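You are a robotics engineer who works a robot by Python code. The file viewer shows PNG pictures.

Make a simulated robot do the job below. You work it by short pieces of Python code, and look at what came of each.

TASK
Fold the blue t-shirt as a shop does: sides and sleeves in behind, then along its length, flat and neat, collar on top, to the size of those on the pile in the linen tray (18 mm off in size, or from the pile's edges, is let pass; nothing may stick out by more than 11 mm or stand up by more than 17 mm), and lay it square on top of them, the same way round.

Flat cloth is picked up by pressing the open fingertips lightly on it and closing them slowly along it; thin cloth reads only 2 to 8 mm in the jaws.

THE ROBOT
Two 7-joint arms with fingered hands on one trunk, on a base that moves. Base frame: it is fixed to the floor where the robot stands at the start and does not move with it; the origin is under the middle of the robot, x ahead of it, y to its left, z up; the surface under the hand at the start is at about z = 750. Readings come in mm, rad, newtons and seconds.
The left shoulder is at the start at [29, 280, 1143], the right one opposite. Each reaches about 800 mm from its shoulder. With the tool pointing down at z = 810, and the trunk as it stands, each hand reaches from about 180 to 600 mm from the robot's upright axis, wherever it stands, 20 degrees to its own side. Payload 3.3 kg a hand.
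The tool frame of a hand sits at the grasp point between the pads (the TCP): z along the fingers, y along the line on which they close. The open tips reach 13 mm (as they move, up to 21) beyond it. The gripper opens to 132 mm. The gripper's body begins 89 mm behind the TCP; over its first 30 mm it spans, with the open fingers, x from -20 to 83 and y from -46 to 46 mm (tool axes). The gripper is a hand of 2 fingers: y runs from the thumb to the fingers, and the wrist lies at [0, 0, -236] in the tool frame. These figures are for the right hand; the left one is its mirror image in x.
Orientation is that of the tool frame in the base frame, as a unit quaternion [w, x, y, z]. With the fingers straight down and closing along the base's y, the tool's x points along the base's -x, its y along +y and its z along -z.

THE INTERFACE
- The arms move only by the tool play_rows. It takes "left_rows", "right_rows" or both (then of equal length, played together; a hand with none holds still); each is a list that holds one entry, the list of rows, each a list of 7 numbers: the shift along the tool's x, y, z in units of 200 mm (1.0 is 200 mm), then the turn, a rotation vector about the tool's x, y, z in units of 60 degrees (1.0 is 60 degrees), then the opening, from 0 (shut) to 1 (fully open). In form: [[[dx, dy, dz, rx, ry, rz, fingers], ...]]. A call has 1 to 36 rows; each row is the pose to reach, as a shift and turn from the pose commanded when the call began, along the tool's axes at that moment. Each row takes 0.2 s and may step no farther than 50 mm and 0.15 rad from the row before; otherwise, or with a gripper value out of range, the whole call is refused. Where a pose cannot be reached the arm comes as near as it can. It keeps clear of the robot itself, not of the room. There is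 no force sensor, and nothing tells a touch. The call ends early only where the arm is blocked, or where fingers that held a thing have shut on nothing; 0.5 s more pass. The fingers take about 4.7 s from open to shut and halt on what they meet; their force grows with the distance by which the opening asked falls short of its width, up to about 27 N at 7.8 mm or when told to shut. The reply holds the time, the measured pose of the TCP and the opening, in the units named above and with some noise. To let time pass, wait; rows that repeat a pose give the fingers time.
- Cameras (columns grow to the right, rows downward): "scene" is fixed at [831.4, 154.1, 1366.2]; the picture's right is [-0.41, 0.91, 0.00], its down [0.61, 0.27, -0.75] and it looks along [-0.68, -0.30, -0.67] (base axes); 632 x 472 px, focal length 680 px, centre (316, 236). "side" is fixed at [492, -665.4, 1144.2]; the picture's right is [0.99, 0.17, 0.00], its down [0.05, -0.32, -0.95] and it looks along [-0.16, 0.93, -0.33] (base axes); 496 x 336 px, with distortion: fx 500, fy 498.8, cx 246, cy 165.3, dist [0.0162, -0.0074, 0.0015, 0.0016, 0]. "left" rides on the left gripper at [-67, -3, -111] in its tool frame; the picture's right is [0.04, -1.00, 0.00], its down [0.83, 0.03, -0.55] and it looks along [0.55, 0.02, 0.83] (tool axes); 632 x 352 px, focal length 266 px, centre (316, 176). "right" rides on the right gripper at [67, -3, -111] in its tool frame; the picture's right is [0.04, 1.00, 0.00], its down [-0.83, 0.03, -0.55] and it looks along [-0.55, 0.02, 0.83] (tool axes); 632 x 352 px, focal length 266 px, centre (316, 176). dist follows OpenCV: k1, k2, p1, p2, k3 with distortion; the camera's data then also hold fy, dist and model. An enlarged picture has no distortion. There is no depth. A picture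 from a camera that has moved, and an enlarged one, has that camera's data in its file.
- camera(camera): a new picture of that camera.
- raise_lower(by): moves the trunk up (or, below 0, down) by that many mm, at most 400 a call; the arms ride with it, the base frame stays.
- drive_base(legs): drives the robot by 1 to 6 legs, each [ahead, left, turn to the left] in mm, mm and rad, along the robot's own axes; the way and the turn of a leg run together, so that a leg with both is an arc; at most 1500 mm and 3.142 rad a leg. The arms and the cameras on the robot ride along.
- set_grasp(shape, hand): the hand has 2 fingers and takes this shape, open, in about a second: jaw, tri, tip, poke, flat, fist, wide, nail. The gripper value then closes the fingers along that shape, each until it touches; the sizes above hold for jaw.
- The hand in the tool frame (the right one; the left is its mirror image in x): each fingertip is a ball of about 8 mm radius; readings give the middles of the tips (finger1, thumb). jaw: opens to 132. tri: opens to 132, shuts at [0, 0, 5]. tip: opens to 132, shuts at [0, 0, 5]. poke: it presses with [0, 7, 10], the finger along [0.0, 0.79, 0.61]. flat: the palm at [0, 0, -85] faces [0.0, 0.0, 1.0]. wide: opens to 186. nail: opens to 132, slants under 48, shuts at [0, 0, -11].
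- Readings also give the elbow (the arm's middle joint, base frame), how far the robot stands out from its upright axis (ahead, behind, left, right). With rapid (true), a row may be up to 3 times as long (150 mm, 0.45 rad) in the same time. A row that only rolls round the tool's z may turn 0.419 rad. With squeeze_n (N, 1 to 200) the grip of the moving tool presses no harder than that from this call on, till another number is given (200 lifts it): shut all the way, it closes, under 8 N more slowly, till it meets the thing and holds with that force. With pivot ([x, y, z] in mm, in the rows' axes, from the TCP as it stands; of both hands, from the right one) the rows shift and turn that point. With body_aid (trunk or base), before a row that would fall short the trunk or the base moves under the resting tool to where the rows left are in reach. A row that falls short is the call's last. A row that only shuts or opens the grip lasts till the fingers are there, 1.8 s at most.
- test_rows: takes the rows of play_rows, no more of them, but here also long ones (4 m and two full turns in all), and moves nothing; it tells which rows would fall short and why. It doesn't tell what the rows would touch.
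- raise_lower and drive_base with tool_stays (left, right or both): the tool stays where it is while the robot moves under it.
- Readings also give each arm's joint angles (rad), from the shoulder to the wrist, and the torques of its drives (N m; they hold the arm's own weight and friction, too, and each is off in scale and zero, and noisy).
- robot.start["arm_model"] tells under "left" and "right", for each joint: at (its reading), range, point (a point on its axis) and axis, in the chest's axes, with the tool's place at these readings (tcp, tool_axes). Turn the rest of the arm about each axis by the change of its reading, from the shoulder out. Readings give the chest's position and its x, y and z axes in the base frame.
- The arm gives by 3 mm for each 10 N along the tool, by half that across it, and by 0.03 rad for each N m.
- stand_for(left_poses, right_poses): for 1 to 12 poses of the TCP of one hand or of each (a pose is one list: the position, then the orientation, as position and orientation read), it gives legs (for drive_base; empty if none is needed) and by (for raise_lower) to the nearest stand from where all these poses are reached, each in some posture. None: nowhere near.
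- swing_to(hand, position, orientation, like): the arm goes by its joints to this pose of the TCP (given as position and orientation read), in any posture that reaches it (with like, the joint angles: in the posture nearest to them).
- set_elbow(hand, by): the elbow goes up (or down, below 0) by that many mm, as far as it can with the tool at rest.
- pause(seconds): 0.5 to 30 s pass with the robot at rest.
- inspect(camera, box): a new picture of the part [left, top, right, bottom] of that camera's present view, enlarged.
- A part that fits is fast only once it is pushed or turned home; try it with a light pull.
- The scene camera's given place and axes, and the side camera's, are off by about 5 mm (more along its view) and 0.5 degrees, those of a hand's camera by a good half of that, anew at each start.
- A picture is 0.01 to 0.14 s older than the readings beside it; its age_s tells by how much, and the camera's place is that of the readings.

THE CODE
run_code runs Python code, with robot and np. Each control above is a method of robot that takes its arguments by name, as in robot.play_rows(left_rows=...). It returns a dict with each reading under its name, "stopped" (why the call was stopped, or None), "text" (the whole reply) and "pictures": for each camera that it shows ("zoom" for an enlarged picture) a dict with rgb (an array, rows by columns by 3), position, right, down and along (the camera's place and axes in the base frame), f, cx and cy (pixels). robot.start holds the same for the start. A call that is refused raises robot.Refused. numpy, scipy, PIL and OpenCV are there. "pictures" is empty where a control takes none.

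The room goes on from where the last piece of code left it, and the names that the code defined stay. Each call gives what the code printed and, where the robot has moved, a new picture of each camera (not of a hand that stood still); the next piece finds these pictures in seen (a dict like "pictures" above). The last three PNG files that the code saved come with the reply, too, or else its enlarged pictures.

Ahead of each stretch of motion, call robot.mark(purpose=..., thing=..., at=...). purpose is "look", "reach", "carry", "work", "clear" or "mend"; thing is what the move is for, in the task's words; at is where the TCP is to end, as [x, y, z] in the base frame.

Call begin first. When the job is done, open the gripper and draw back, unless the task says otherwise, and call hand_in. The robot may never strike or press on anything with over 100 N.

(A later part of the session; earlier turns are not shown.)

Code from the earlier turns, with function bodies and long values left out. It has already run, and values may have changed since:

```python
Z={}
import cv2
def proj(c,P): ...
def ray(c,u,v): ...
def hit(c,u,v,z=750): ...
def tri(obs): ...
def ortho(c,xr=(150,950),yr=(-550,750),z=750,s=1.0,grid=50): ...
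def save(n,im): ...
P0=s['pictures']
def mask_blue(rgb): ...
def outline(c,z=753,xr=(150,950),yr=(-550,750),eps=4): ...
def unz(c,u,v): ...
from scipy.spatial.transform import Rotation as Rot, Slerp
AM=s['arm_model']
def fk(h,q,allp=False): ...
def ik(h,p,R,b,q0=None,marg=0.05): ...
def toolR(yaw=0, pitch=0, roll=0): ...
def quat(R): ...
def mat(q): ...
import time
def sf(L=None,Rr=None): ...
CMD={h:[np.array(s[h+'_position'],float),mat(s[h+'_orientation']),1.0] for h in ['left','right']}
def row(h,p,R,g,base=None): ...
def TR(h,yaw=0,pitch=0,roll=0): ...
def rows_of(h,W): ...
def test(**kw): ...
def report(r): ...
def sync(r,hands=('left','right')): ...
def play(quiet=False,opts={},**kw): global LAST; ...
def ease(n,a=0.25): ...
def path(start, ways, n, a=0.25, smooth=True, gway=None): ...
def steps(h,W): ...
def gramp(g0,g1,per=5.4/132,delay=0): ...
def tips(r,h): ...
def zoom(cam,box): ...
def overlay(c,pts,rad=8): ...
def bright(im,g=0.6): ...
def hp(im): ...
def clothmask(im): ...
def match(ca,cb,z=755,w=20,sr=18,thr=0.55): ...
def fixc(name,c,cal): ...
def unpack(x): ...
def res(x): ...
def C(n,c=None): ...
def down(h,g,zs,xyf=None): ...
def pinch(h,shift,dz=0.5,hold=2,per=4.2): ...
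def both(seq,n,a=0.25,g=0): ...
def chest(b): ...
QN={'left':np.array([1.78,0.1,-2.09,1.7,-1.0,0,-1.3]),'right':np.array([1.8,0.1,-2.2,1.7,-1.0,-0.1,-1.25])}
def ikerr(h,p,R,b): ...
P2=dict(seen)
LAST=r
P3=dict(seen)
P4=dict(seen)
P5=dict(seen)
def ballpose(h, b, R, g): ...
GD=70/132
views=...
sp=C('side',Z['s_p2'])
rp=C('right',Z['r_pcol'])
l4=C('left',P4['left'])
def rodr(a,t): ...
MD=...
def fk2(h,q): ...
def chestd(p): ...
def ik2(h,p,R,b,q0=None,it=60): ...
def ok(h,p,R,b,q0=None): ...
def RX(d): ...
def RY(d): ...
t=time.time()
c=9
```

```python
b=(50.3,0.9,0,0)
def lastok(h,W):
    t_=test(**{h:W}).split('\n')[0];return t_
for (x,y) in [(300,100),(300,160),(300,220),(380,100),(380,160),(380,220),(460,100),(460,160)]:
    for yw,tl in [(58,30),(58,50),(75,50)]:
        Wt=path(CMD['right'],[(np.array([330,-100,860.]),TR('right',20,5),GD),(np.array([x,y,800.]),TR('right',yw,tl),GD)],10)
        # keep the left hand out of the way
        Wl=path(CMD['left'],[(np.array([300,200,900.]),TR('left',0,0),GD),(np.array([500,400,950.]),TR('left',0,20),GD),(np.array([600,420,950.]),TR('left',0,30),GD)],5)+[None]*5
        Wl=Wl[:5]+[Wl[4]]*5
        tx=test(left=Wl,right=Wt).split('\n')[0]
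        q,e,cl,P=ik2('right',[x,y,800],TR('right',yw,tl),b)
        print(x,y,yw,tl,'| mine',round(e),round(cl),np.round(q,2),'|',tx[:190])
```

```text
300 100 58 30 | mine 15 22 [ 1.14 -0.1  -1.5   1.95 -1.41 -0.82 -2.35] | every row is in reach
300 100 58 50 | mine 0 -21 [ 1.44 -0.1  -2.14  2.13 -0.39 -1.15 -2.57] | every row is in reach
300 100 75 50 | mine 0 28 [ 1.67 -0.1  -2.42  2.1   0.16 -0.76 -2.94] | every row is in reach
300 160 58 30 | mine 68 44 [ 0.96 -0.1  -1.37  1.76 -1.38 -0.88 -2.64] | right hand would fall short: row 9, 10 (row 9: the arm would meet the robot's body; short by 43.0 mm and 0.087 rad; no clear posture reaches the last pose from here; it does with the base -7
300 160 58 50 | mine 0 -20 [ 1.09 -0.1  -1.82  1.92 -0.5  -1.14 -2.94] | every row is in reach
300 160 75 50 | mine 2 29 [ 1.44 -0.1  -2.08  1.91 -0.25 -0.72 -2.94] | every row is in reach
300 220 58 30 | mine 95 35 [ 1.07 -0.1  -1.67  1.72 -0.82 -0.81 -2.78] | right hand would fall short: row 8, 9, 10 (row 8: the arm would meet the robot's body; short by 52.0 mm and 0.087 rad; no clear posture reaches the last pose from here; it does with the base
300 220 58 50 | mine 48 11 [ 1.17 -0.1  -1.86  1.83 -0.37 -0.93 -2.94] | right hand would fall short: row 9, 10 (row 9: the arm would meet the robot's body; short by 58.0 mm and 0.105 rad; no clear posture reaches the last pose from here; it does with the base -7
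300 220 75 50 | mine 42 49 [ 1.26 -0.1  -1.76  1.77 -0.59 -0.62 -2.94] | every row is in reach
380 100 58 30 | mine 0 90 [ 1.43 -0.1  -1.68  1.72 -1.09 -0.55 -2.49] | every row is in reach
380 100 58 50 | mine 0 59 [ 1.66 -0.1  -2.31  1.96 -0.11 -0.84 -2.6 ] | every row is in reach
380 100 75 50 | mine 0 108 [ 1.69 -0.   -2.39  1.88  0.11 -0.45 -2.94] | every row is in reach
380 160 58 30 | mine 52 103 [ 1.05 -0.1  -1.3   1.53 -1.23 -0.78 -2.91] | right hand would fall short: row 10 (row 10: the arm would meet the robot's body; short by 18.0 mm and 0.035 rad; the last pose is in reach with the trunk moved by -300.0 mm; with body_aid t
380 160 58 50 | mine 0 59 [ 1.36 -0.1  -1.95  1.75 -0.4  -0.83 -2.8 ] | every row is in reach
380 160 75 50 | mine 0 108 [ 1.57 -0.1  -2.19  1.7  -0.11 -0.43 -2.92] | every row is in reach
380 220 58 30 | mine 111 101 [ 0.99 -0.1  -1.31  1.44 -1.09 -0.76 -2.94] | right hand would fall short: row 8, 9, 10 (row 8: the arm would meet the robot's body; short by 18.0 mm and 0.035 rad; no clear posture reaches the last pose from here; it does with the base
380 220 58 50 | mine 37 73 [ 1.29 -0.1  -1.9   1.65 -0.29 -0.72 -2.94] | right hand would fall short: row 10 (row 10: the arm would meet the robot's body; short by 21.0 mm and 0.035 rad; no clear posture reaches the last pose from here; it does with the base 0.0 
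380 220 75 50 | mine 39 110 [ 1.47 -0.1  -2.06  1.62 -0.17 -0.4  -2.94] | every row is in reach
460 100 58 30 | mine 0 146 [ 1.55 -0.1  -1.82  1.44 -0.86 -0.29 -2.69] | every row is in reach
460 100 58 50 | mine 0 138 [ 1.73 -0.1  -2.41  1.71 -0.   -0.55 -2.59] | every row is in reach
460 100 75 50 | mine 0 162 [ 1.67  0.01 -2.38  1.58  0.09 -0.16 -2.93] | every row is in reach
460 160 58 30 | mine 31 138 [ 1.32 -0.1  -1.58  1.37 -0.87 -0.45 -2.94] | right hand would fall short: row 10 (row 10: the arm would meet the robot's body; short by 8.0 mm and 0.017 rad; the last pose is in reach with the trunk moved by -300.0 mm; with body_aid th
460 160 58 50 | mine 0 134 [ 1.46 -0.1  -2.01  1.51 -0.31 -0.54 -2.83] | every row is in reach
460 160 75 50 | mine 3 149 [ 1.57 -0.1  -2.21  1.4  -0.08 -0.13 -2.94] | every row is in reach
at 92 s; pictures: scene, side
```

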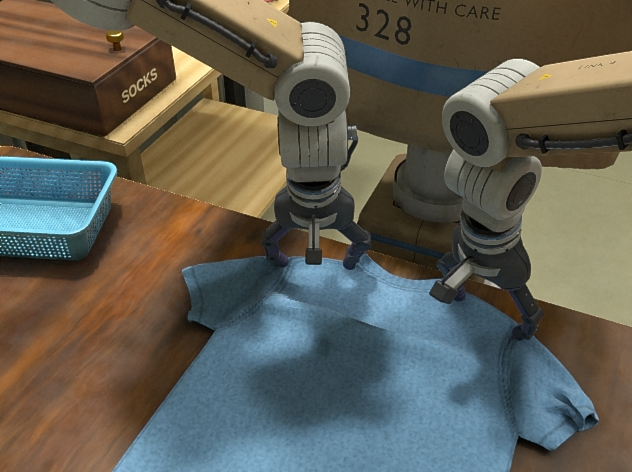

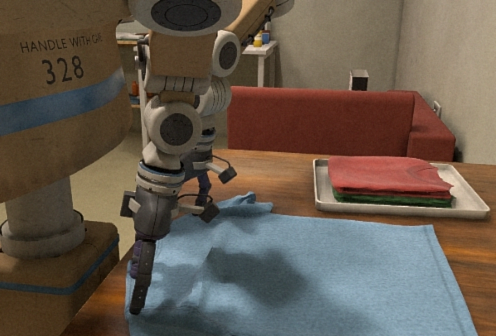

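```python
import inspect as _i
Q2MIN=-0.2
def ik2(h,p,R,b,q0=None,it=60):
    c_,A_=chest(b);pl=A_.T@(np.array(p,float)-c_);Rl=A_.T@R
    lo=MD[h]['rg'][:,0]+.05;hi=MD[h]['rg'][:,1]-.05;lo=lo.copy();lo[1]=Q2MIN;lo[3]=0.45
    q=np.clip(QN[h] if q0 is None else q0,lo,hi)
    for k in range(it):
        T,RR,P,A=fk2(h,q);e=np.r_[pl-T,200*Rot.from_matrix(Rl@RR.T).as_rotvec()]
        if np.linalg.norm(e)<0.5: break
        J=np.vstack([np.cross(A,T-P).T,200*A.T])
        for _ in range(3):
            dq=J.T@np.linalg.solve(J@J.T+200*np.eye(6),e)
            bl=((q<=lo+1e-6)&(dq<0))|((q>=hi-1e-6)&(dq>0))
            if not bl.any(): break
            J[:,bl]=0
        dq*=min(1,0.3/max(1e-9,abs(dq).max()));q=np.clip(q+dq,lo,hi)
    T,RR,P,A=fk2(h,q)
    cl=min(min(chestd(P[3]+(P[5]-P[3])*f) for f in (0,.33,.66,1)),min(chestd(P[5]+(T-P[5])*f) for f in (.3,.6)))-28
    return q,np.linalg.norm(e),cl,np.array([A_@v+c_ for v in (P[1],P[3],P[5],T)])
for dz in (0,-70):
  for th in [-15,-22,-30,-38]:
    for by in [100,140,180,220]:
        b=(50,by,np.radians(th),dz)
        hs=[tl for tl in (-32,-15,0) if ok('left',[645,c+169,765],TR('left',90,tl),b)]
        he=[(ln,max([tl for tl in (-45,-30,-15,0,15,30) if ok('left',[650,c+30,780],RX(tl)@RY(-ln)@TR('left',90,0),b)],default=None)) for ln in (0,20,35)]
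        ss=[(yw,tl) for yw in (60,75) for tl in (35,45,55) if ok('right',[345,c+240,765],TR('right',yw,tl),b)]
        se=[(yw,max([tl for tl in (0,15,30,45,60,70) if ok('right',[335,c-55,785],TR('right',yw,tl),b)],default=None)) for yw in (40,60,75)]
        print(dz,th,by,'hem',hs,he,'| sleeve',ss,se)
```

```text
0 -15 100 hem [-32, -15] [(0, -45), (20, -15), (35, 0)] | sleeve [] [(40, 30), (60, 30), (75, 15)]
0 -15 140 hem [-32, -15] [(0, None), (20, -30), (35, 0)] | sleeve [(60, 45)] [(40, 30), (60, 15), (75, 0)]
0 -15 180 hem [-32] [(0, None), (20, -30), (35, -15)] | sleeve [(60, 35), (60, 45), (75, 35)] [(40, 30), (60, 15), (75, 0)]
0 -15 220 hem [-32] [(0, None), (20, -45), (35, -30)] | sleeve [(60, 35), (60, 45), (75, 35)] [(40, 30), (60, 0), (75, None)]
0 -22 100 hem [-32, -15, 0] [(0, -15), (20, 0), (35, 15)] | sleeve [] [(40, 30), (60, 30), (75, 15)]
0 -22 140 hem [-32, -15, 0] [(0, -30), (20, -15), (35, 0)] | sleeve [] [(40, 30), (60, 15), (75, 0)]
0 -22 180 hem [-32, -15] [(0, -45), (20, -15), (35, 0)] | sleeve [] [(40, 30), (60, 15), (75, 0)]
0 -22 220 hem [-32, -15] [(0, None), (20, -30), (35, -15)] | sleeve [(60, 35), (60, 45)] [(40, 30), (60, 0), (75, None)]
0 -30 100 hem [-32, -15, 0] [(0, -15), (20, 15), (35, 15)] | sleeve [] [(40, 30), (60, 30), (75, None)]
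0 -30 140 hem [-32, -15, 0] [(0, -15), (20, 0), (35, 15)] | sleeve [] [(40, 30), (60, 15), (75, None)]
0 -30 180 hem [-32, -15, 0] [(0, -15), (20, 0), (35, 0)] | sleeve [] [(40, 30), (60, 15), (75, None)]
0 -30 220 hem [-32, -15, 0] [(0, -30), (20, -15), (35, -15)] | sleeve [] [(40, 30), (60, 0), (75, None)]
0 -38 100 hem [-32, -15, 0] [(0, 0), (20, 15), (35, 30)] | sleeve [] [(40, 45), (60, 30), (75, None)]
0 -38 140 hem [-32, -15, 0] [(0, 0), (20, 15), (35, 15)] | sleeve [] [(40, 30), (60, None), (75, None)]
0 -38 180 hem [-32, -15, 0] [(0, -15), (20, 0), (35, 15)] | sleeve [] [(40, 30), (60, 15), (75, None)]
0 -38 220 hem [-32, -15, 0] [(0, -15), (20, 0), (35, 0)] | sleeve [] [(40, 30), (60, None), (75, 70)]
-70 -15 100 hem [-32, -15] [(0, -30), (20, -15), (35, 15)] | sleeve [] [(40, 30), (60, 30), (75, 15)]
-70 -15 140 hem [-32, -15] [(0, -30), (20, -15), (35, 0)] | sleeve [(60, 45), (60, 55), (75, 45)] [(40, 30), (60, 30), (75, 15)]
-70 -15 180 hem [-32, -15] [(0, -45), (20, -30), (35, -15)] | sleeve [(60, 35), (60, 45), (60, 55), (75, 35), (75, 45)] [(40, 30), (60, 15), (75, 0)]
-70 -15 220 hem [-32] [(0, None), (20, -30), (35, -30)] | sleeve [(60, 35), (60, 45), (60, 55), (75, 35), (75, 45)] [(40, 30), (60, 15), (75, 0)]
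-70 -22 100 hem [-32, -15, 0] [(0, -15), (20, 0), (35, 0)] | sleeve [] [(40, 45), (60, 30), (75, 15)]
-70 -22 140 hem [-32, -15, 0] [(0, -30), (20, -15), (35, 15)] | sleeve [] [(40, 45), (60, 30), (75, 15)]
-70 -22 180 hem [-32, -15, 0] [(0, -30), (20, -15), (35, 0)] | sleeve [(60, 45), (60, 55), (75, 45)] [(40, 30), (60, 15), (75, 0)]
-70 -22 220 hem [-32, -15] [(0, -45), (20, -30), (35, -15)] | sleeve [(60, 35), (60, 45), (60, 55), (75, 35), (75, 45)] [(40, 30), (60, 15), (75, None)]
-70 -30 100 hem [-32, -15, 0] [(0, 0), (20, 15), (35, 15)] | sleeve [] [(40, 45), (60, 30), (75, 15)]
-70 -30 140 hem [-32, -15, 0] [(0, -15), (20, 0), (35, 15)] | sleeve [] [(40, 45), (60, 30), (75, 15)]
-70 -30 180 hem [-32, -15, 0] [(0, -15), (20, 0), (35, 15)] | sleeve [] [(40, 30), (60, 15), (75, None)]
-70 -30 220 hem [-32, -15, 0] [(0, -30), (20, -15), (35, 0)] | sleeve [(60, 45)] [(40, 30), (60, 15), (75, None)]
-70 -38 100 hem [-32, -15, 0] [(0, 0), (20, 15), (35, 30)] | sleeve [] [(40, 45), (60, 30), (75, None)]
-70 -38 140 hem [-32, -15, 0] [(0, 0), (20, 15), (35, 15)] | sleeve [] [(40, 45), (60, 30), (75, None)]
-70 -38 180 hem [-32, -15, 0] [(0, -15), (20, 0), (35, 15)] | sleeve [] [(40, 45), (60, 15), (75, None)]
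-70 -38 220 hem [-32, -15, 0] [(0, -15), (20, 0), (35, 0)] | sleeve [] [(40, 30), (60, 15), (75, None)]
at 92 s; pictures: none, as the robot has not moved
```

```python
def rel(w,b,b0=None):
    b0=b0 if b0 is not None else LAST['robot x, y, heading']
    Rz=Rot.from_euler('z',b0[2]-b[2]).as_matrix()
    return (Rz@(np.array(w[0],float)-[b[0],b[1],0])+[b0[0],b0[1],0],Rz@w[1],w[2])
G1=35/132
def leftfold(b,hz=835):
    Rh=TR('left',90,-22);Rs=TR('right',57,43)
    L=[ballpose('left',[652,178,hz],Rh,G1),ballpose('left',[652,178,760],Rh,G1),ballpose('left',[636,178,760],Rh,0),
       ballpose('left',[645,125,812],RX(-22)@RY(-10)@TR('left',90,0),0),ballpose('left',[650,65,785],RX(-20)@RY(-20)@TR('left',90,0),0),ballpose('left',[655,28,770],RX(-28)@RY(-25)@TR('left',90,0),0)]
    Rr=[ballpose('right',[345,245,hz],Rs,G1),ballpose('right',[345,245,760],Rs,G1),ballpose('right',[345,245,760],Rs,0),
        ballpose('right',[340,115,885],TR('right',52,38),0),ballpose('right',[338,-15,790],TR('right',48,30),0),ballpose('right',[335,-70,765],TR('right',45,22),0)]
    return L,Rr
for b in [(50,180,np.radians(-19)),(50,200,np.radians(-20)),(50,170,np.radians(-16))]:
    L,Rr=leftfold(b);L=[rel(w,b) for w in L];Rr=[rel(w,b) for w in Rr]
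    pl,pr=CMD['left'],CMD['right']
    WL=path(pl,[(pl[0]+[5,3,45],pl[1],GD),(np.array([470,200,870.]),TR('left',55,-10),G1),L[0]],22,a=0.2,gway=gramp(GD,G1,delay=3))
    WR=path(pr,[(pr[0]+[5,0,45],pr[1],GD),(np.array([315,-30,870.]),TR('right',45,15),G1),Rr[0]],22,a=0.2,gway=gramp(GD,G1,delay=3))
    print(b,steps('left',WL),steps('right',WR),test(left=WL+L[1:],right=WR+Rr[1:]))
```

```text
(50, 180, np.float64(-0.33161255787892263)) [29.89   0.139] [25.78   0.086] every row is in reach
left fingertips at the last pose, as now bent (base frame): [[639.0, 34.0, 754.0], [707.0, 75.0, 786.0]]
right fingertips at the last pose, as now bent (base frame): [[440.0, -162.0, 764.0], [363.0, -125.0, 764.0]]
(50, 200, np.float64(-0.3490658503988659)) [30.107  0.14 ] [23.363  0.087] every row is in reach
left fingertips at the last pose, as now bent (base frame): [[645.0, 25.0, 753.0], [713.0, 68.0, 786.0]]
right fingertips at the last pose, as now bent (base frame): [[450.0, -174.0, 764.0], [372.0, -138.0, 764.0]]
(50, 170, np.float64(-0.2792526803190927)) [29.201  0.136] [25.875  0.084] every row is in reach
left fingertips at the last pose, as now bent (base frame): [[637.0, 13.0, 753.0], [707.0, 51.0, 786.0]]
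right fingertips at the last pose, as now bent (base frame): [[428.0, -173.0, 764.0], [353.0, -131.0, 764.0]]
at 92 s; pictures: scene, side
```

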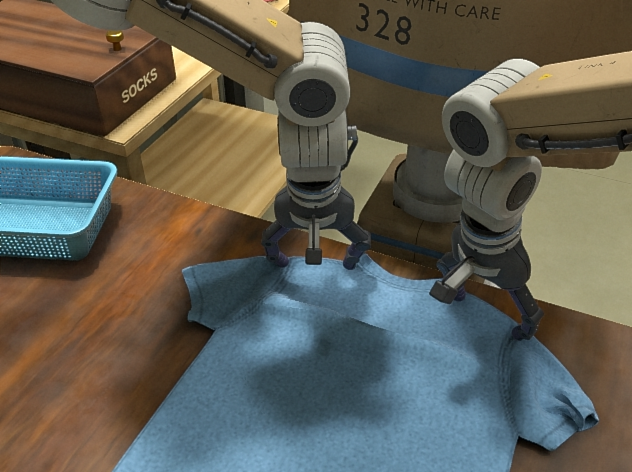

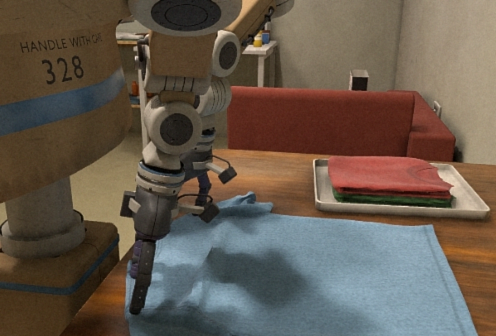

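```python
def leg_to(b,b0=None):
    b0=b0 if b0 is not None else LAST['robot x, y, heading']
    th=b[2]-b0[2];d=Rot.from_euler('z',-b0[2]).apply([b[0]-b0[0],b[1]-b0[1],0])[:2]
    if abs(th)<1e-4: return [float(d[0]),float(d[1]),0.]
    V=np.array([[np.sin(th),-(1-np.cos(th))],[1-np.cos(th),np.sin(th)]])/th
    a=np.linalg.solve(V,d);return [float(a[0]),float(a[1]),float(th)]
def drive(b,**kw):
    global LAST
    off={h:(CMD[h][0]-np.array(LAST[h+'_position']),) for h in CMD}
    r=robot.drive_base(legs=[leg_to(b)],**kw);LAST=r;sync(r);report(r)
    if r['stopped']: print(r['text'])
    return r
bL=(50,180,np.radians(-19))
L,Rr=leftfold(bL);L=[rel(w,bL) for w in L];Rr=[rel(w,bL) for w in Rr]
pl,pr=CMD['left'],CMD['right']
WL=path(pl,[(pl[0]+[5,3,45],pl[1],GD),(np.array([470,200,870.]),TR('left',55,-10),G1),L[0]],22,a=0.2,gway=gramp(GD,G1,delay=3))
WR=path(pr,[(pr[0]+[5,0,45],pr[1],GD),(np.array([315,-30,870.]),TR('right',45,15),G1),Rr[0]],22,a=0.2,gway=gramp(GD,G1,delay=3))
print(np.round(L[0][0]),np.round(Rr[0][0]),leg_to(bL))
robot.mark(purpose='reach',thing='blue t-shirt, left hem corner and sleeve',at=[652,180,840])
r=play(left=WL,right=WR)
if not r['stopped']: r=drive(bL)
```

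```text
[620. 197. 840.] [307. 155. 839.] [-29.993150333983195, 177.4059863439637, -0.33161255787892263]
left [620.2 196.5 839.2] err [ 0.7 -0.3 -0.4] rot [ 0.     0.001 -0.   ] w 35.0 [[0.3, 25.9, 4.4], [-0.3, -25.7, 4.0]] q [1.689, 0.248, -1.972, 0.716, -1.035, 0.578, -0.604] tq [19.18, 0.79, 4.74, -1.3, 0.24, 0.18, -0.17] elb [366.0, 326.0, 1153.0]
right [307.3 154.9 837.3] err [ 0.1 -0.2 -1.4] rot [-0.005  0.004  0.   ] w 34.7 [[-0.5, 25.1, 5.5], [0.4, -25.5, 5.2]] q [1.679, -0.173, -1.965, 1.944, -0.55, -0.557, -2.588] tq [10.88, 1.08, 5.8, 1.01, 0.69, -0.29, -0.08] elb [360.0, -205.0, 1150.0]
t 97.4 stopped None base [50.3, 0.9, -0.0] chest [62.5, 1.3, 1142.1] [0.9989, -0.0001, -0.0467]
left [649.2 181.  839.3] err [0. 0. 0.] rot [0. 0. 0.] w 35.0 [[0.3, 25.9, 4.4], [-0.3, -25.7, 4.0]] q [1.689, 0.246, -1.972, 0.714, -1.035, 0.578, -0.604] tq [18.95, -0.69, 4.65, -2.01, 0.21, 0.18, -0.1] elb [444.0, 379.0, 1153.0]
right [337.1 232.1 836.9] err [0. 0. 0.] rot [0. 0. 0.] w 34.7 [[-0.5, 25.1, 5.5], [0.4, -25.5, 5.2]] q [1.679, -0.169, -1.967, 1.948, -0.548, -0.559, -2.59] tq [10.71, 1.54, 5.45, 1.21, 0.76, -0.39, -0.13] elb [283.0, -128.0, 1150.0]
t 104.0 stopped stopped in leg 1: the robot was blocked; the commanded pose is now the measured one base [43.9, 161.0, -0.298] chest [58.7, 158.0, 1142.1] [0.9552, -0.2923, -0.0463]
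time_s: 104.0
left_position: [649.2, 181.0, 839.3]
left_orientation: [0.134, 0.706, -0.682, 0.137]
left_gripper_width: 35.0
left_shape: jaw
left_fingertips: [[0.3, 25.9, 4.4], [-0.3, -25.7, 4.0]]
left_joint angles: [1.689, 0.246, -1.972, 0.714, -1.035, 0.578, -0.604]
left_joint torques: [18.95, -0.69, 4.65, -2.01, 0.21, 0.18, -0.1]
left_elbow: [444.0, 379.0, 1153.0]
right_position: [337.1, 232.1, 836.9]
right_orientation: [-0.18, 0.811, 0.458, 0.316]
right_gripper_width: 34.7
right_shape: jaw
right_fingertips: [[-0.5, 25.1, 5.5], [0.4, -25.5, 5.2]]
right_joint angles: [1.679, -0.169, -1.967, 1.948, -0.548, -0.559, -2.59]
right_joint torques: [10.71, 1.54, 5.45, 1.21, 0.76, -0.39, -0.13]
right_elbow: [283.0, -128.0, 1150.0]
trunk travel left (down, up): [-424.0, 337.0]
robot x, y, heading: [43.9, 161.0, -0.298]
stands out: [630.0, 300.0, 400.0, 340.0]
chest position: [58.7, 158.0, 1142.1]
chest axes: [[0.9552, -0.2923, -0.0463], [0.2925, 0.9563, -0.0021], [0.0449, -0.0115, 0.9989]]
stopped in leg 1: the robot was blocked; the commanded pose is now the measured one
at 104 s; pictures: scene, right, left, side
```

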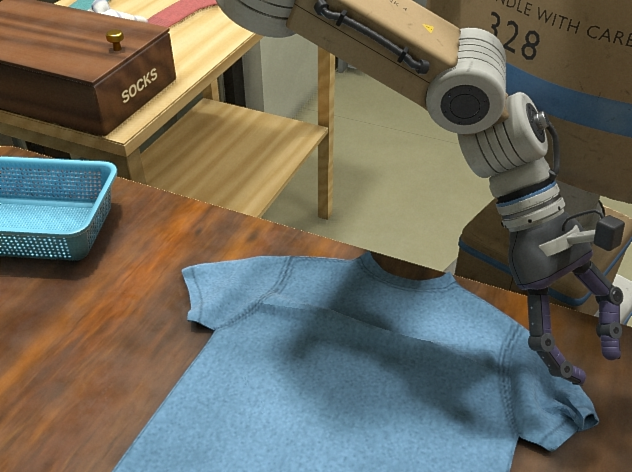

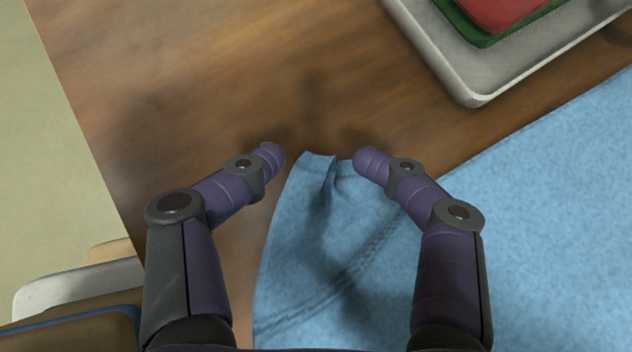

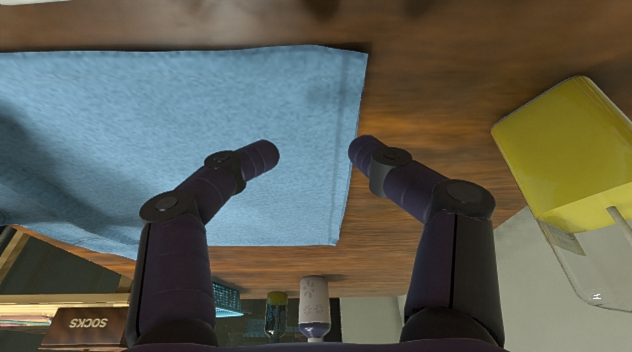

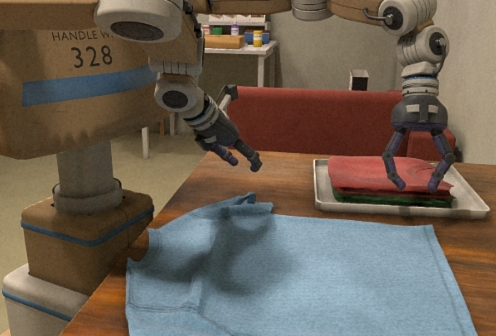

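```python
P11=dict(seen)
def shift(a,b,box):
    l,t,r_,b_=box
    A=cv2.cvtColor(a[t:b_,l:r_],cv2.COLOR_RGB2GRAY).astype(np.float32);B=cv2.cvtColor(b[t:b_,l:r_],cv2.COLOR_RGB2GRAY).astype(np.float32)
    return np.round(cv2.phaseCorrelate(A,B,cv2.createHanningWindow(A.shape[::-1],cv2.CV_32F))[0],2)
print('basket',shift(P0['scene']['rgb'],seen['scene']['rgb'],(0,150,130,280)),'tray',shift(P0['side']['rgb'],seen['side']['rgb'],(300,150,380,222)),'socks',shift(P0['scene']['rgb'],seen['scene']['rgb'],(0,20,190,150)))
a=zoom('side',[0,170,200,336]);b=zoom('right',[0,200,240,352]);d=zoom('scene',[440,190,632,340])
save('a.png',bright(a['rgb'],.7));save('b.png',bright(b['rgb'],.7));save('c.png',bright(d['rgb'],.7))
```

```text
basket [0.39 0.45] tray [ 0.1  -0.14] socks [-0.05  0.45]
at 104 s; pictures: a.png, b.png, c.png
```

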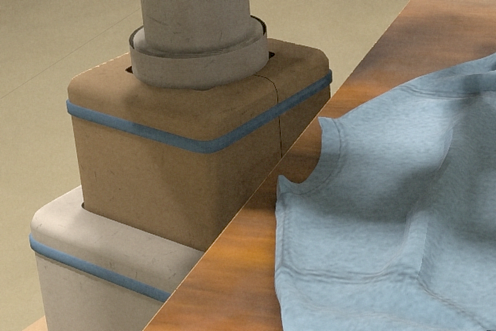

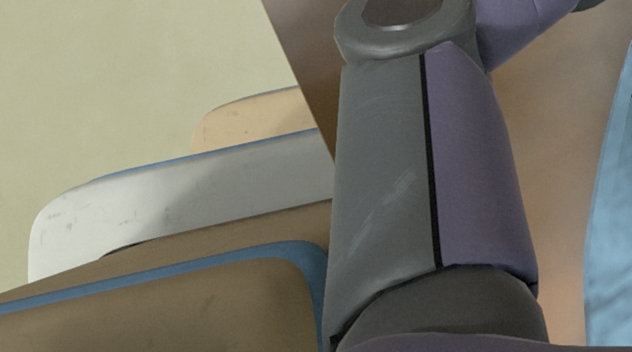

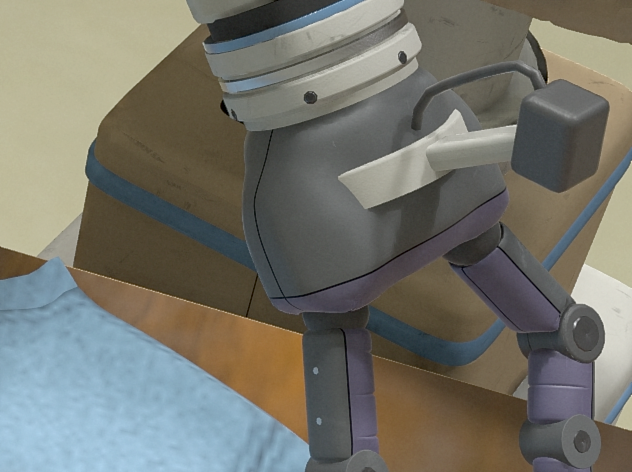

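```python
def sfw(L=None,Rr=None):
    l,by=sf(L,Rr)
    if l is None: return None
    b=np.array(LAST['robot x, y, heading'],float)
    for a in l:
        b[:2]+=Rot.from_euler('z',b[2]).apply([a[0],a[1],0])[:2];b[2]+=a[2]
    return np.round(b[:2]),round(np.degrees(b[2])),by
for x,z,pit in [(510,815,20),(600,815,45),(700,815,50),(730,1050,60),(400,815,0),(300,815,0)]:
    for yc in (250,371,480):
        print(x,z,pit,yc,sfw([([x,yc+70,z],TR('left',0,pit))],[([x,yc-70,z],TR('right',0,pit))]))
```

```text
510 815 20 250 (array([ -6., 255.]), -2, -100.0)
510 815 20 371 (array([ -6., 255.]), 13, -200.0)
510 815 20 480 (array([ 33., 635.]), -17, -100.0)
600 815 45 250 (array([ -6., 255.]), -2, -200.0)
600 815 45 371 (array([ -6., 255.]), 13, -200.0)
600 815 45 480 (array([ 33., 635.]), -17, -100.0)
700 815 50 250 (array([ -6., 255.]), -2, -200.0)
700 815 50 371 None
700 815 50 480 (array([242., 806.]), -32, -100.0)
730 1050 60 250 None
730 1050 60 371 None
730 1050 60 480 (array([220., 735.]), -32, 200.0)
400 815 0 250 (array([ -6., 255.]), -2, 0.0)
400 815 0 371 (array([ -6., 255.]), 13, -100.0)
400 815 0 480 (array([-11., 492.]), -2, 0.0)
300 815 0 250 (array([ -6., 255.]), -17, 0.0)
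300 815 0 371 (array([-33., 420.]), -17, 0.0)
300 815 0 480 (array([-11., 492.]), -17, 0.0)
at 104 s; pictures: scene, side
```

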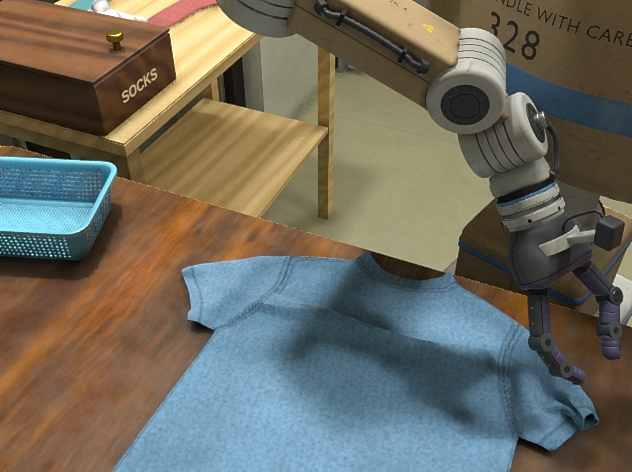

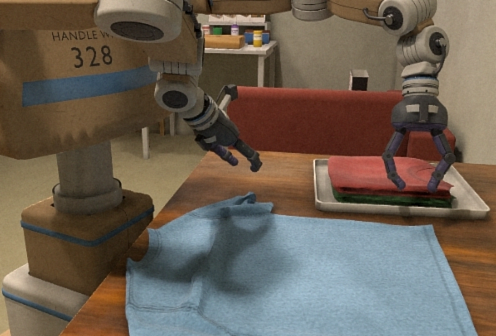

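```python
cl,cr,cs,cd=C('left'),C('right'),C('scene'),C('side')
print('hem corner',tri([(cl,367,54),(cd,433,225)]))
print('side edge',[tuple(np.round(hit(cl,u,v,753))[:2]) for u,v in [(367,54),(340,48),(318,44),(280,46),(220,48),(150,50),(20,53)]],'hem',[tuple(np.round(hit(cl,u,v,753))[:2]) for u,v in [(361,100),(345,200),(336,245)]])
a=zoom('right',[255,125,405,210]);e=zoom('scene',[515,370,620,460]);A,E=C('right',a),C('scene',e)
save('a.png',np.vstack([bright(a['rgb'],.8),bright(e['rgb'],.8)]))
kw=dict(xr=(190,460),yr=(60,310),z=757,s=2.4,grid=20)
save('b.png',np.hstack([ortho(cr,**kw),ortho(cs,**kw)]))
```

```text
hem corner (array([686.92530365, 187.52664704, 759.76571962]), [np.float64(0.4), np.float64(0.4)])
side edge [(np.float64(688.0), np.float64(184.0)), (np.float64(669.0), np.float64(188.0)), (np.float64(655.0), np.float64(191.0)), (np.float64(630.0), np.float64(190.0)), (np.float64(590.0), np.float64(189.0)), (np.float64(544.0), np.float64(188.0)), (np.float64(458.0), np.float64(187.0))] hem [(np.float64(689.0), np.float64(145.0)), (np.float64(691.0), np.float64(-17.0)), (np.float64(689.0), np.float64(-181.0))]
at 104 s; pictures: a.png, b.png
```

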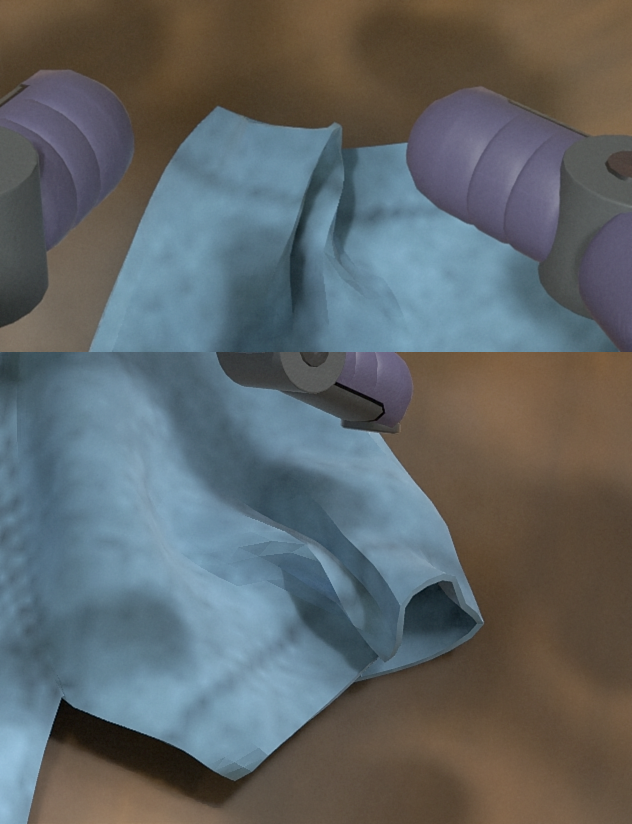

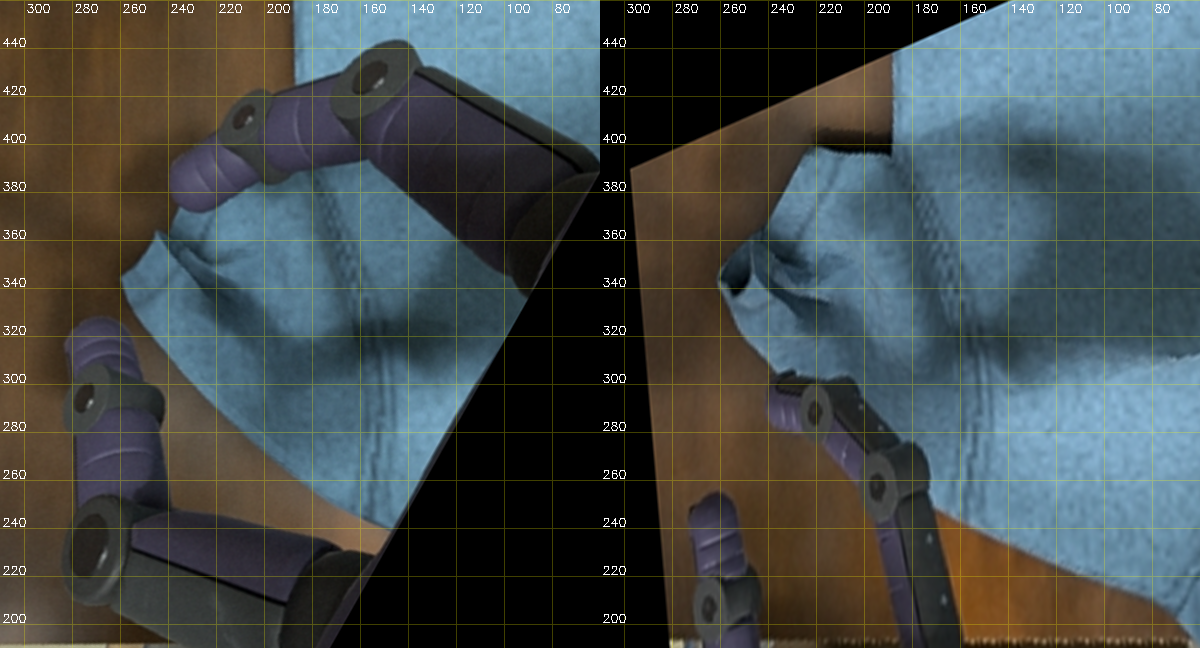

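```python
def tipz(r,h): return np.mean([t[2] for t in tips(r,h)])
def settle(targets,n=7):
    # targets: hand -> (xy of the tips' middle, R, opening); comes down to 3 mm over the cloth and returns the height error
    W={h:path(CMD[h],[ballpose(h,[xy[0],xy[1],764.5],R,g)],n,a=0.3) for h,(xy,R,g) in targets.items()}
    tt=test(**W)
    if 'every row' not in tt: raise RuntimeError(tt)
    r=play(**W)
    return {h:tipz(r,h)-764.5 for h in targets}
def press_pinch(shifts,err,zc=759.0,hold=2):
    W={}
    for h,sh in shifts.items():
        p,R,g=CMD[h];p1=p+[0,0,zc-err[h]-764.5]
        keep=CMD[h];CMD[h]=[p1,R,g];W[h]=[((p+p1)/2,R,g),(p1,R,g)]+pinch(h,sh,dz=0,hold=hold);CMD[h]=keep
    n=max(len(w) for w in W.values())
    for h in W: W[h]+=[W[h][-1]]*(n-len(W[h]))
    return play(**W)
Rh=TR('left',90,-22);Rs=TR('right',58,43)
robot.mark(purpose='reach',thing='blue t-shirt, left hem corner and sleeve',at=[653,182,765])
err=settle({'left':((653,180),Rh,G1),'right':((346,246),Rs,G1)});print(err)
r=press_pinch({'left':[-14,0],'right':[0,0]},err)
a=zoom('left',[190,90,450,235]);b=zoom('right',[190,90,450,235])
```

```text
left [653.7 181.8 769.4] err [ 0.7 -0.1  0.3] rot [ 0.003 -0.004 -0.004] w 35.0 [[0.3, 25.9, 4.4], [-0.3, -25.7, 4.0]] q [1.531, 0.129, -2.147, 0.469, -0.848, 0.723, -0.625] tq [19.0, 0.39, 3.62, -2.13, 0.21, 0.17, -0.13] elb [436.0, 348.0, 1103.0]
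right [344.9 242.4 768.2] err [ 0.7 -0.7  0. ] rot [ 0.001 -0.003 -0.   ] w 34.7 [[-0.5, 25.1, 5.5], [0.4, -25.5, 5.2]] q [1.491, -0.223, -2.124, 1.761, -0.358, -0.6, -2.789] tq [10.61, -0.55, 5.69, 1.57, 0.77, -0.2, -0.1] elb [279.0, -113.0, 1093.0]
t 106.6 stopped None base [44.2, 161.4, -0.3] chest [59.1, 157.2, 1142.1] [0.955, -0.293, -0.0467]
{'left': np.float64(1.001145037023548), 'right': np.float64(-0.23918012413651013)}
left [639.4 181.7 763.2] err [ 0.4 -0.2  0.6] rot [ 0.003 -0.004 -0.004] w 11.2 [[0.0, 6.5, 0.9], [0.0, -8.4, 1.9]] q [1.529, 0.223, -1.993, 0.654, -0.906, 0.538, -0.649] tq [17.57, -0.32, 4.37, -1.26, 0.0, 0.15, -0.11] elb [442.0, 373.0, 1106.0]
right [344.8 242.4 763.4] err [ 0.6 -0.7  0.5] rot [ 0.001 -0.003 -0.   ] w 11.6 [[-0.2, 5.4, 0.6], [-0.2, -8.9, 3.4]] q [1.478, -0.223, -2.136, 1.751, -0.342, -0.6, -2.803] tq [10.4, -0.85, 5.6, 1.66, 0.78, -0.17, -0.08] elb [279.0, -113.0, 1090.0]
t 109.5 stopped None base [44.2, 161.4, -0.3] chest [59.0, 157.2, 1142.1] [0.955, -0.293, -0.0466]
at 110 s; pictures: scene, right, left, side, 324_zoom.png, 325_zoom.png
```

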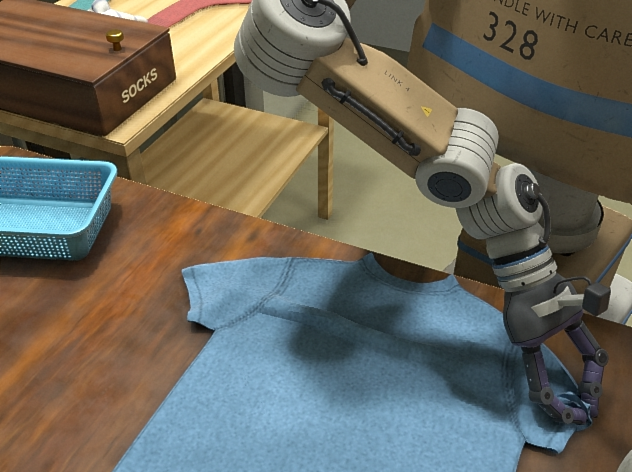

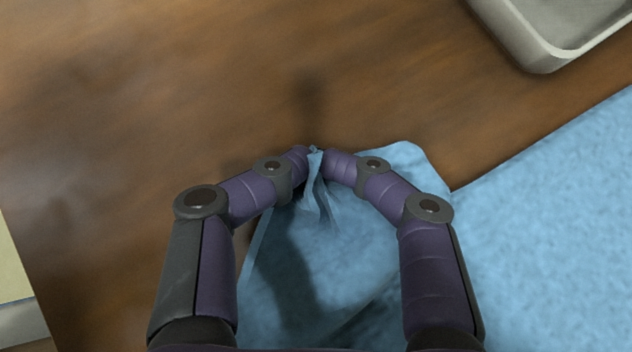

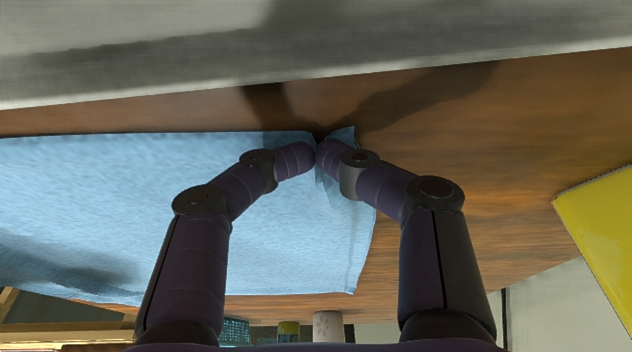

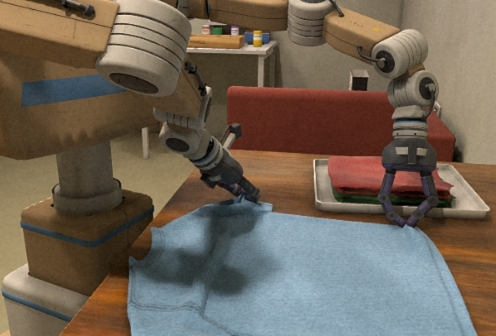

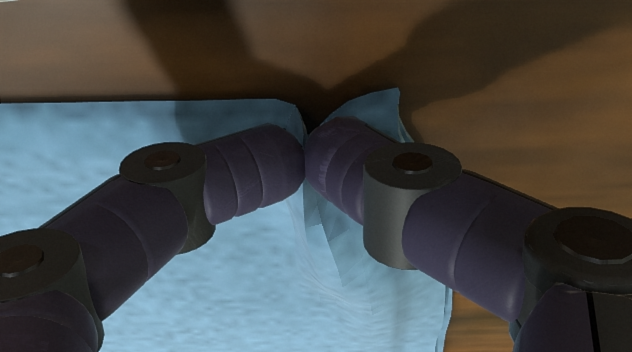

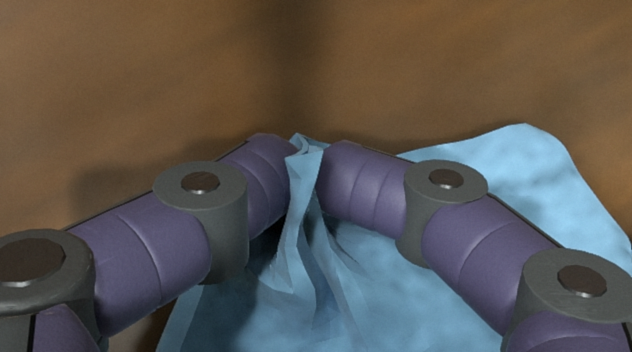

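```python
def cur_ball(h): return CMD[h][0]+5*CMD[h][1][:,2]
yf=109
L=[ballpose('left',[644,158,795],TR('left',90,-22),0),ballpose('left',[650,118,816],RX(-20)@RY(-10)@TR('left',90,0),0)]
Rr=[ballpose('right',[343,212,828],TR('right',57,43),0),ballpose('right',[340,168,866],TR('right',55,42),0),ballpose('right',[338,120,880],TR('right',52,41),0)]
W={'left':path(CMD['left'],L,12,a=0.25),'right':path(CMD['right'],Rr,12,a=0.25)}
tt=test(**W);print(tt)
robot.mark(purpose='work',thing='blue t-shirt, fold the left side in',at=[650,120,820])
if 'every row' in tt: r=play(**W)
```

```text
every row is in reach
left fingertips at the last pose, as now bent (base frame): [[644.0, 118.0, 819.0], [659.0, 119.0, 820.0]]
right fingertips at the last pose, as now bent (base frame): [[341.0, 114.0, 883.0], [330.0, 124.0, 881.0]]
left [649.5 119.7 820.6] err [ 0.4  0.  -0. ] rot [-0.001 -0.002 -0.   ] w 10.5 [[-0.8, 6.9, 1.7], [-0.6, -9.1, 3.6]] q [1.635, 0.182, -1.866, 0.859, -0.962, 0.223, -0.461] tq [18.43, 0.1, 4.88, -1.25, 0.54, 0.0, -0.2] elb [441.0, 359.0, 1141.0]
right [336.3 116.3 884. ] err [ 0.3 -1.1  0.2] rot [ 0.001  0.003 -0.003] w 11.6 [[0.5, 6.4, 1.9], [-0.2, -8.9, 3.4]] q [1.862, 0.171, -1.939, 2.297, -0.648, -0.548, -2.426] tq [10.68, 0.87, 5.13, 0.82, 0.62, -0.3, -0.09] elb [256.0, -223.0, 1204.0]
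t 113.0 stopped None base [44.2, 161.4, -0.3] chest [58.9, 156.2, 1142.1] [0.955, -0.293, -0.0468]
at 113 s; pictures: scene, right, left, side
```

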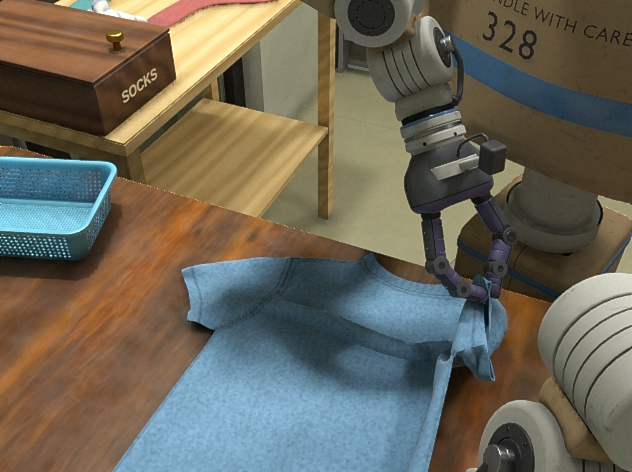

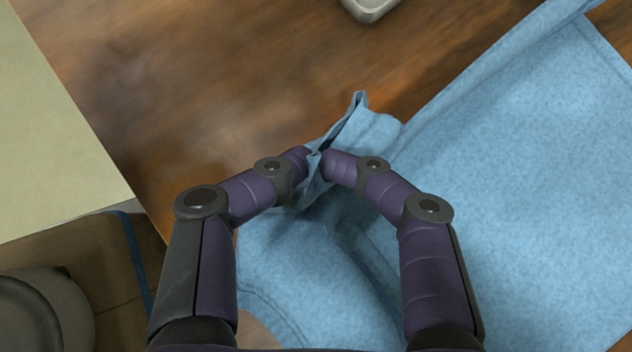

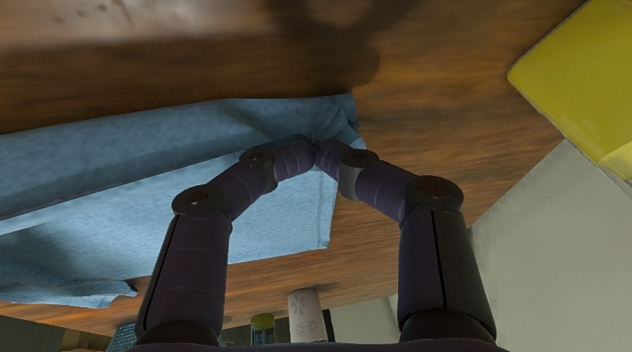

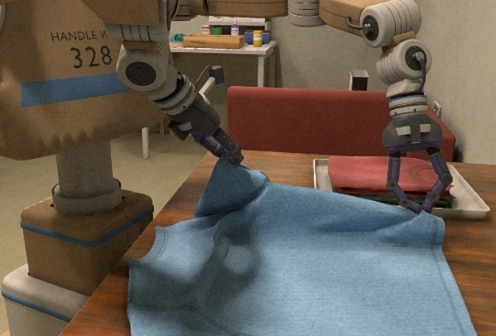

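```python
L=[ballpose('left',[651,85,808],RX(-19)@RY(-15)@TR('left',90,0),0),ballpose('left',[652,58,786],RX(-18)@RY(-20)@TR('left',90,0),0)]
Rr=[ballpose('right',[336,65,868],TR('right',50,39),0),ballpose('right',[334,18,836],TR('right',48,36),0),ballpose('right',[333,-10,798],TR('right',47,33),0)]
W={'left':path(CMD['left'],L,12,a=0.25),'right':path(CMD['right'],Rr,12,a=0.25)}
tt=test(**W);print(tt)
robot.mark(purpose='work',thing='blue t-shirt, fold the left side in',at=[652,58,790])
if 'every row' in tt: r=play(**W)
```

```text
every row is in reach
left fingertips at the last pose, as now bent (base frame): [[645.0, 58.0, 786.0], [660.0, 59.0, 791.0]]
right fingertips at the last pose, as now bent (base frame): [[337.0, -16.0, 800.0], [326.0, -5.0, 799.0]]
left [650.7  58.6 789.9] err [ 0.4 -0.9 -0.6] rot [-0.001 -0.002 -0.005] w 10.5 [[-0.8, 6.9, 1.7], [-0.6, -9.1, 3.6]] q [1.55, -0.016, -1.904, 0.757, -0.86, -0.003, -0.368] tq [18.7, 0.71, 4.66, -1.45, 0.49, -0.34, -0.15] elb [423.0, 304.0, 1115.0]
right [331.9 -12.6 801.6] err [ 0.8 -0.6 -0.6] rot [ 0.005 -0.004  0.001] w 11.2 [[-0.5, 7.8, 2.0], [-0.4, -9.0, 2.6]] q [1.702, 0.552, -2.14, 2.274, -0.532, -0.506, -2.848] tq [11.37, -0.23, 4.73, 2.47, 0.44, -0.07, -0.06] elb [202.0, -319.0, 1151.0]
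t 117.0 stopped None base [44.2, 161.4, -0.3] chest [58.5, 155.2, 1142.8] [0.955, -0.2929, -0.0465]
at 117 s; pictures: scene, right, left, side
```

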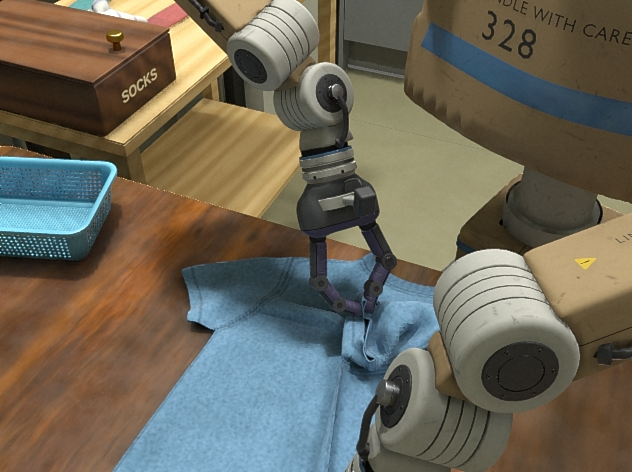

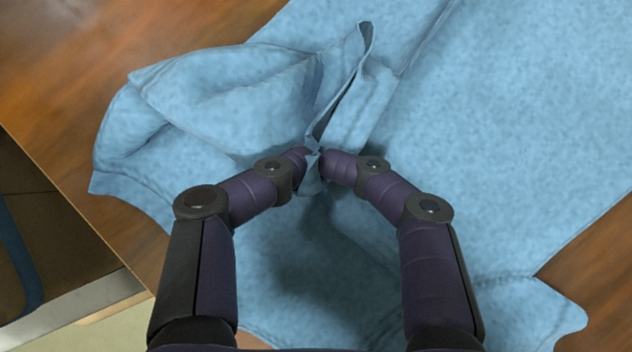

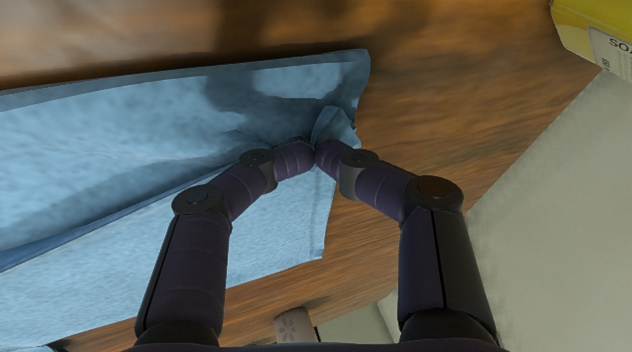

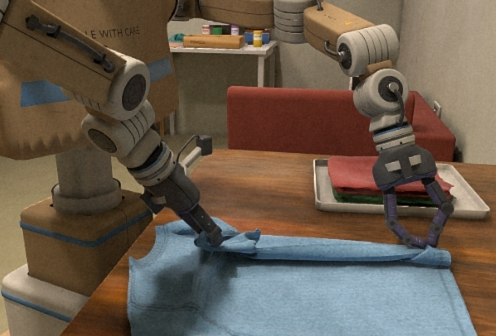

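```python
P12=dict(seen)
cl,cr,cs,cd=C('left'),C('right'),C('scene'),C('side')
kw=dict(xr=(180,720),yr=(-200,200),z=759,s=1.1)
save('a.png',np.hstack([ortho(cl,**kw),ortho(cr,**kw),ortho(cd,**kw)]))
print('fold by left cam',[tuple(np.round(hit(cl,u,v,757))[:2]) for u,v in [(365,49),(300,56),(200,67),(100,78),(5,90)]])
print('fold by right cam',[tuple(np.round(hit(cr,u,v,759))[:2]) for u,v in [(128,76),(160,60),(200,49),(245,43),(290,3)]],'collar tip',np.round(hit(cr,89,192,755)))
a=zoom('side',[360,200,470,290]);b=zoom('side',[170,200,300,290]);d=zoom('scene',[310,270,460,400])
save('b.png',np.vstack([a['rgb'],b['rgb']]));save('c.png',bright(d['rgb'],.8))
```

```text
fold by left cam [(np.float64(690.0), np.float64(93.0)), (np.float64(655.0), np.float64(94.0)), (np.float64(610.0), np.float64(94.0)), (np.float64(573.0), np.float64(94.0)), (np.float64(543.0), np.float64(93.0))]
fold by right cam [(np.float64(277.0), np.float64(115.0)), (np.float64(300.0), np.float64(110.0)), (np.float64(325.0), np.float64(98.0)), (np.float64(350.0), np.float64(82.0)), (np.float64(391.0), np.float64(82.0))] collar tip [204.  76. 755.]
at 117 s; pictures: a.png, b.png, c.png
```

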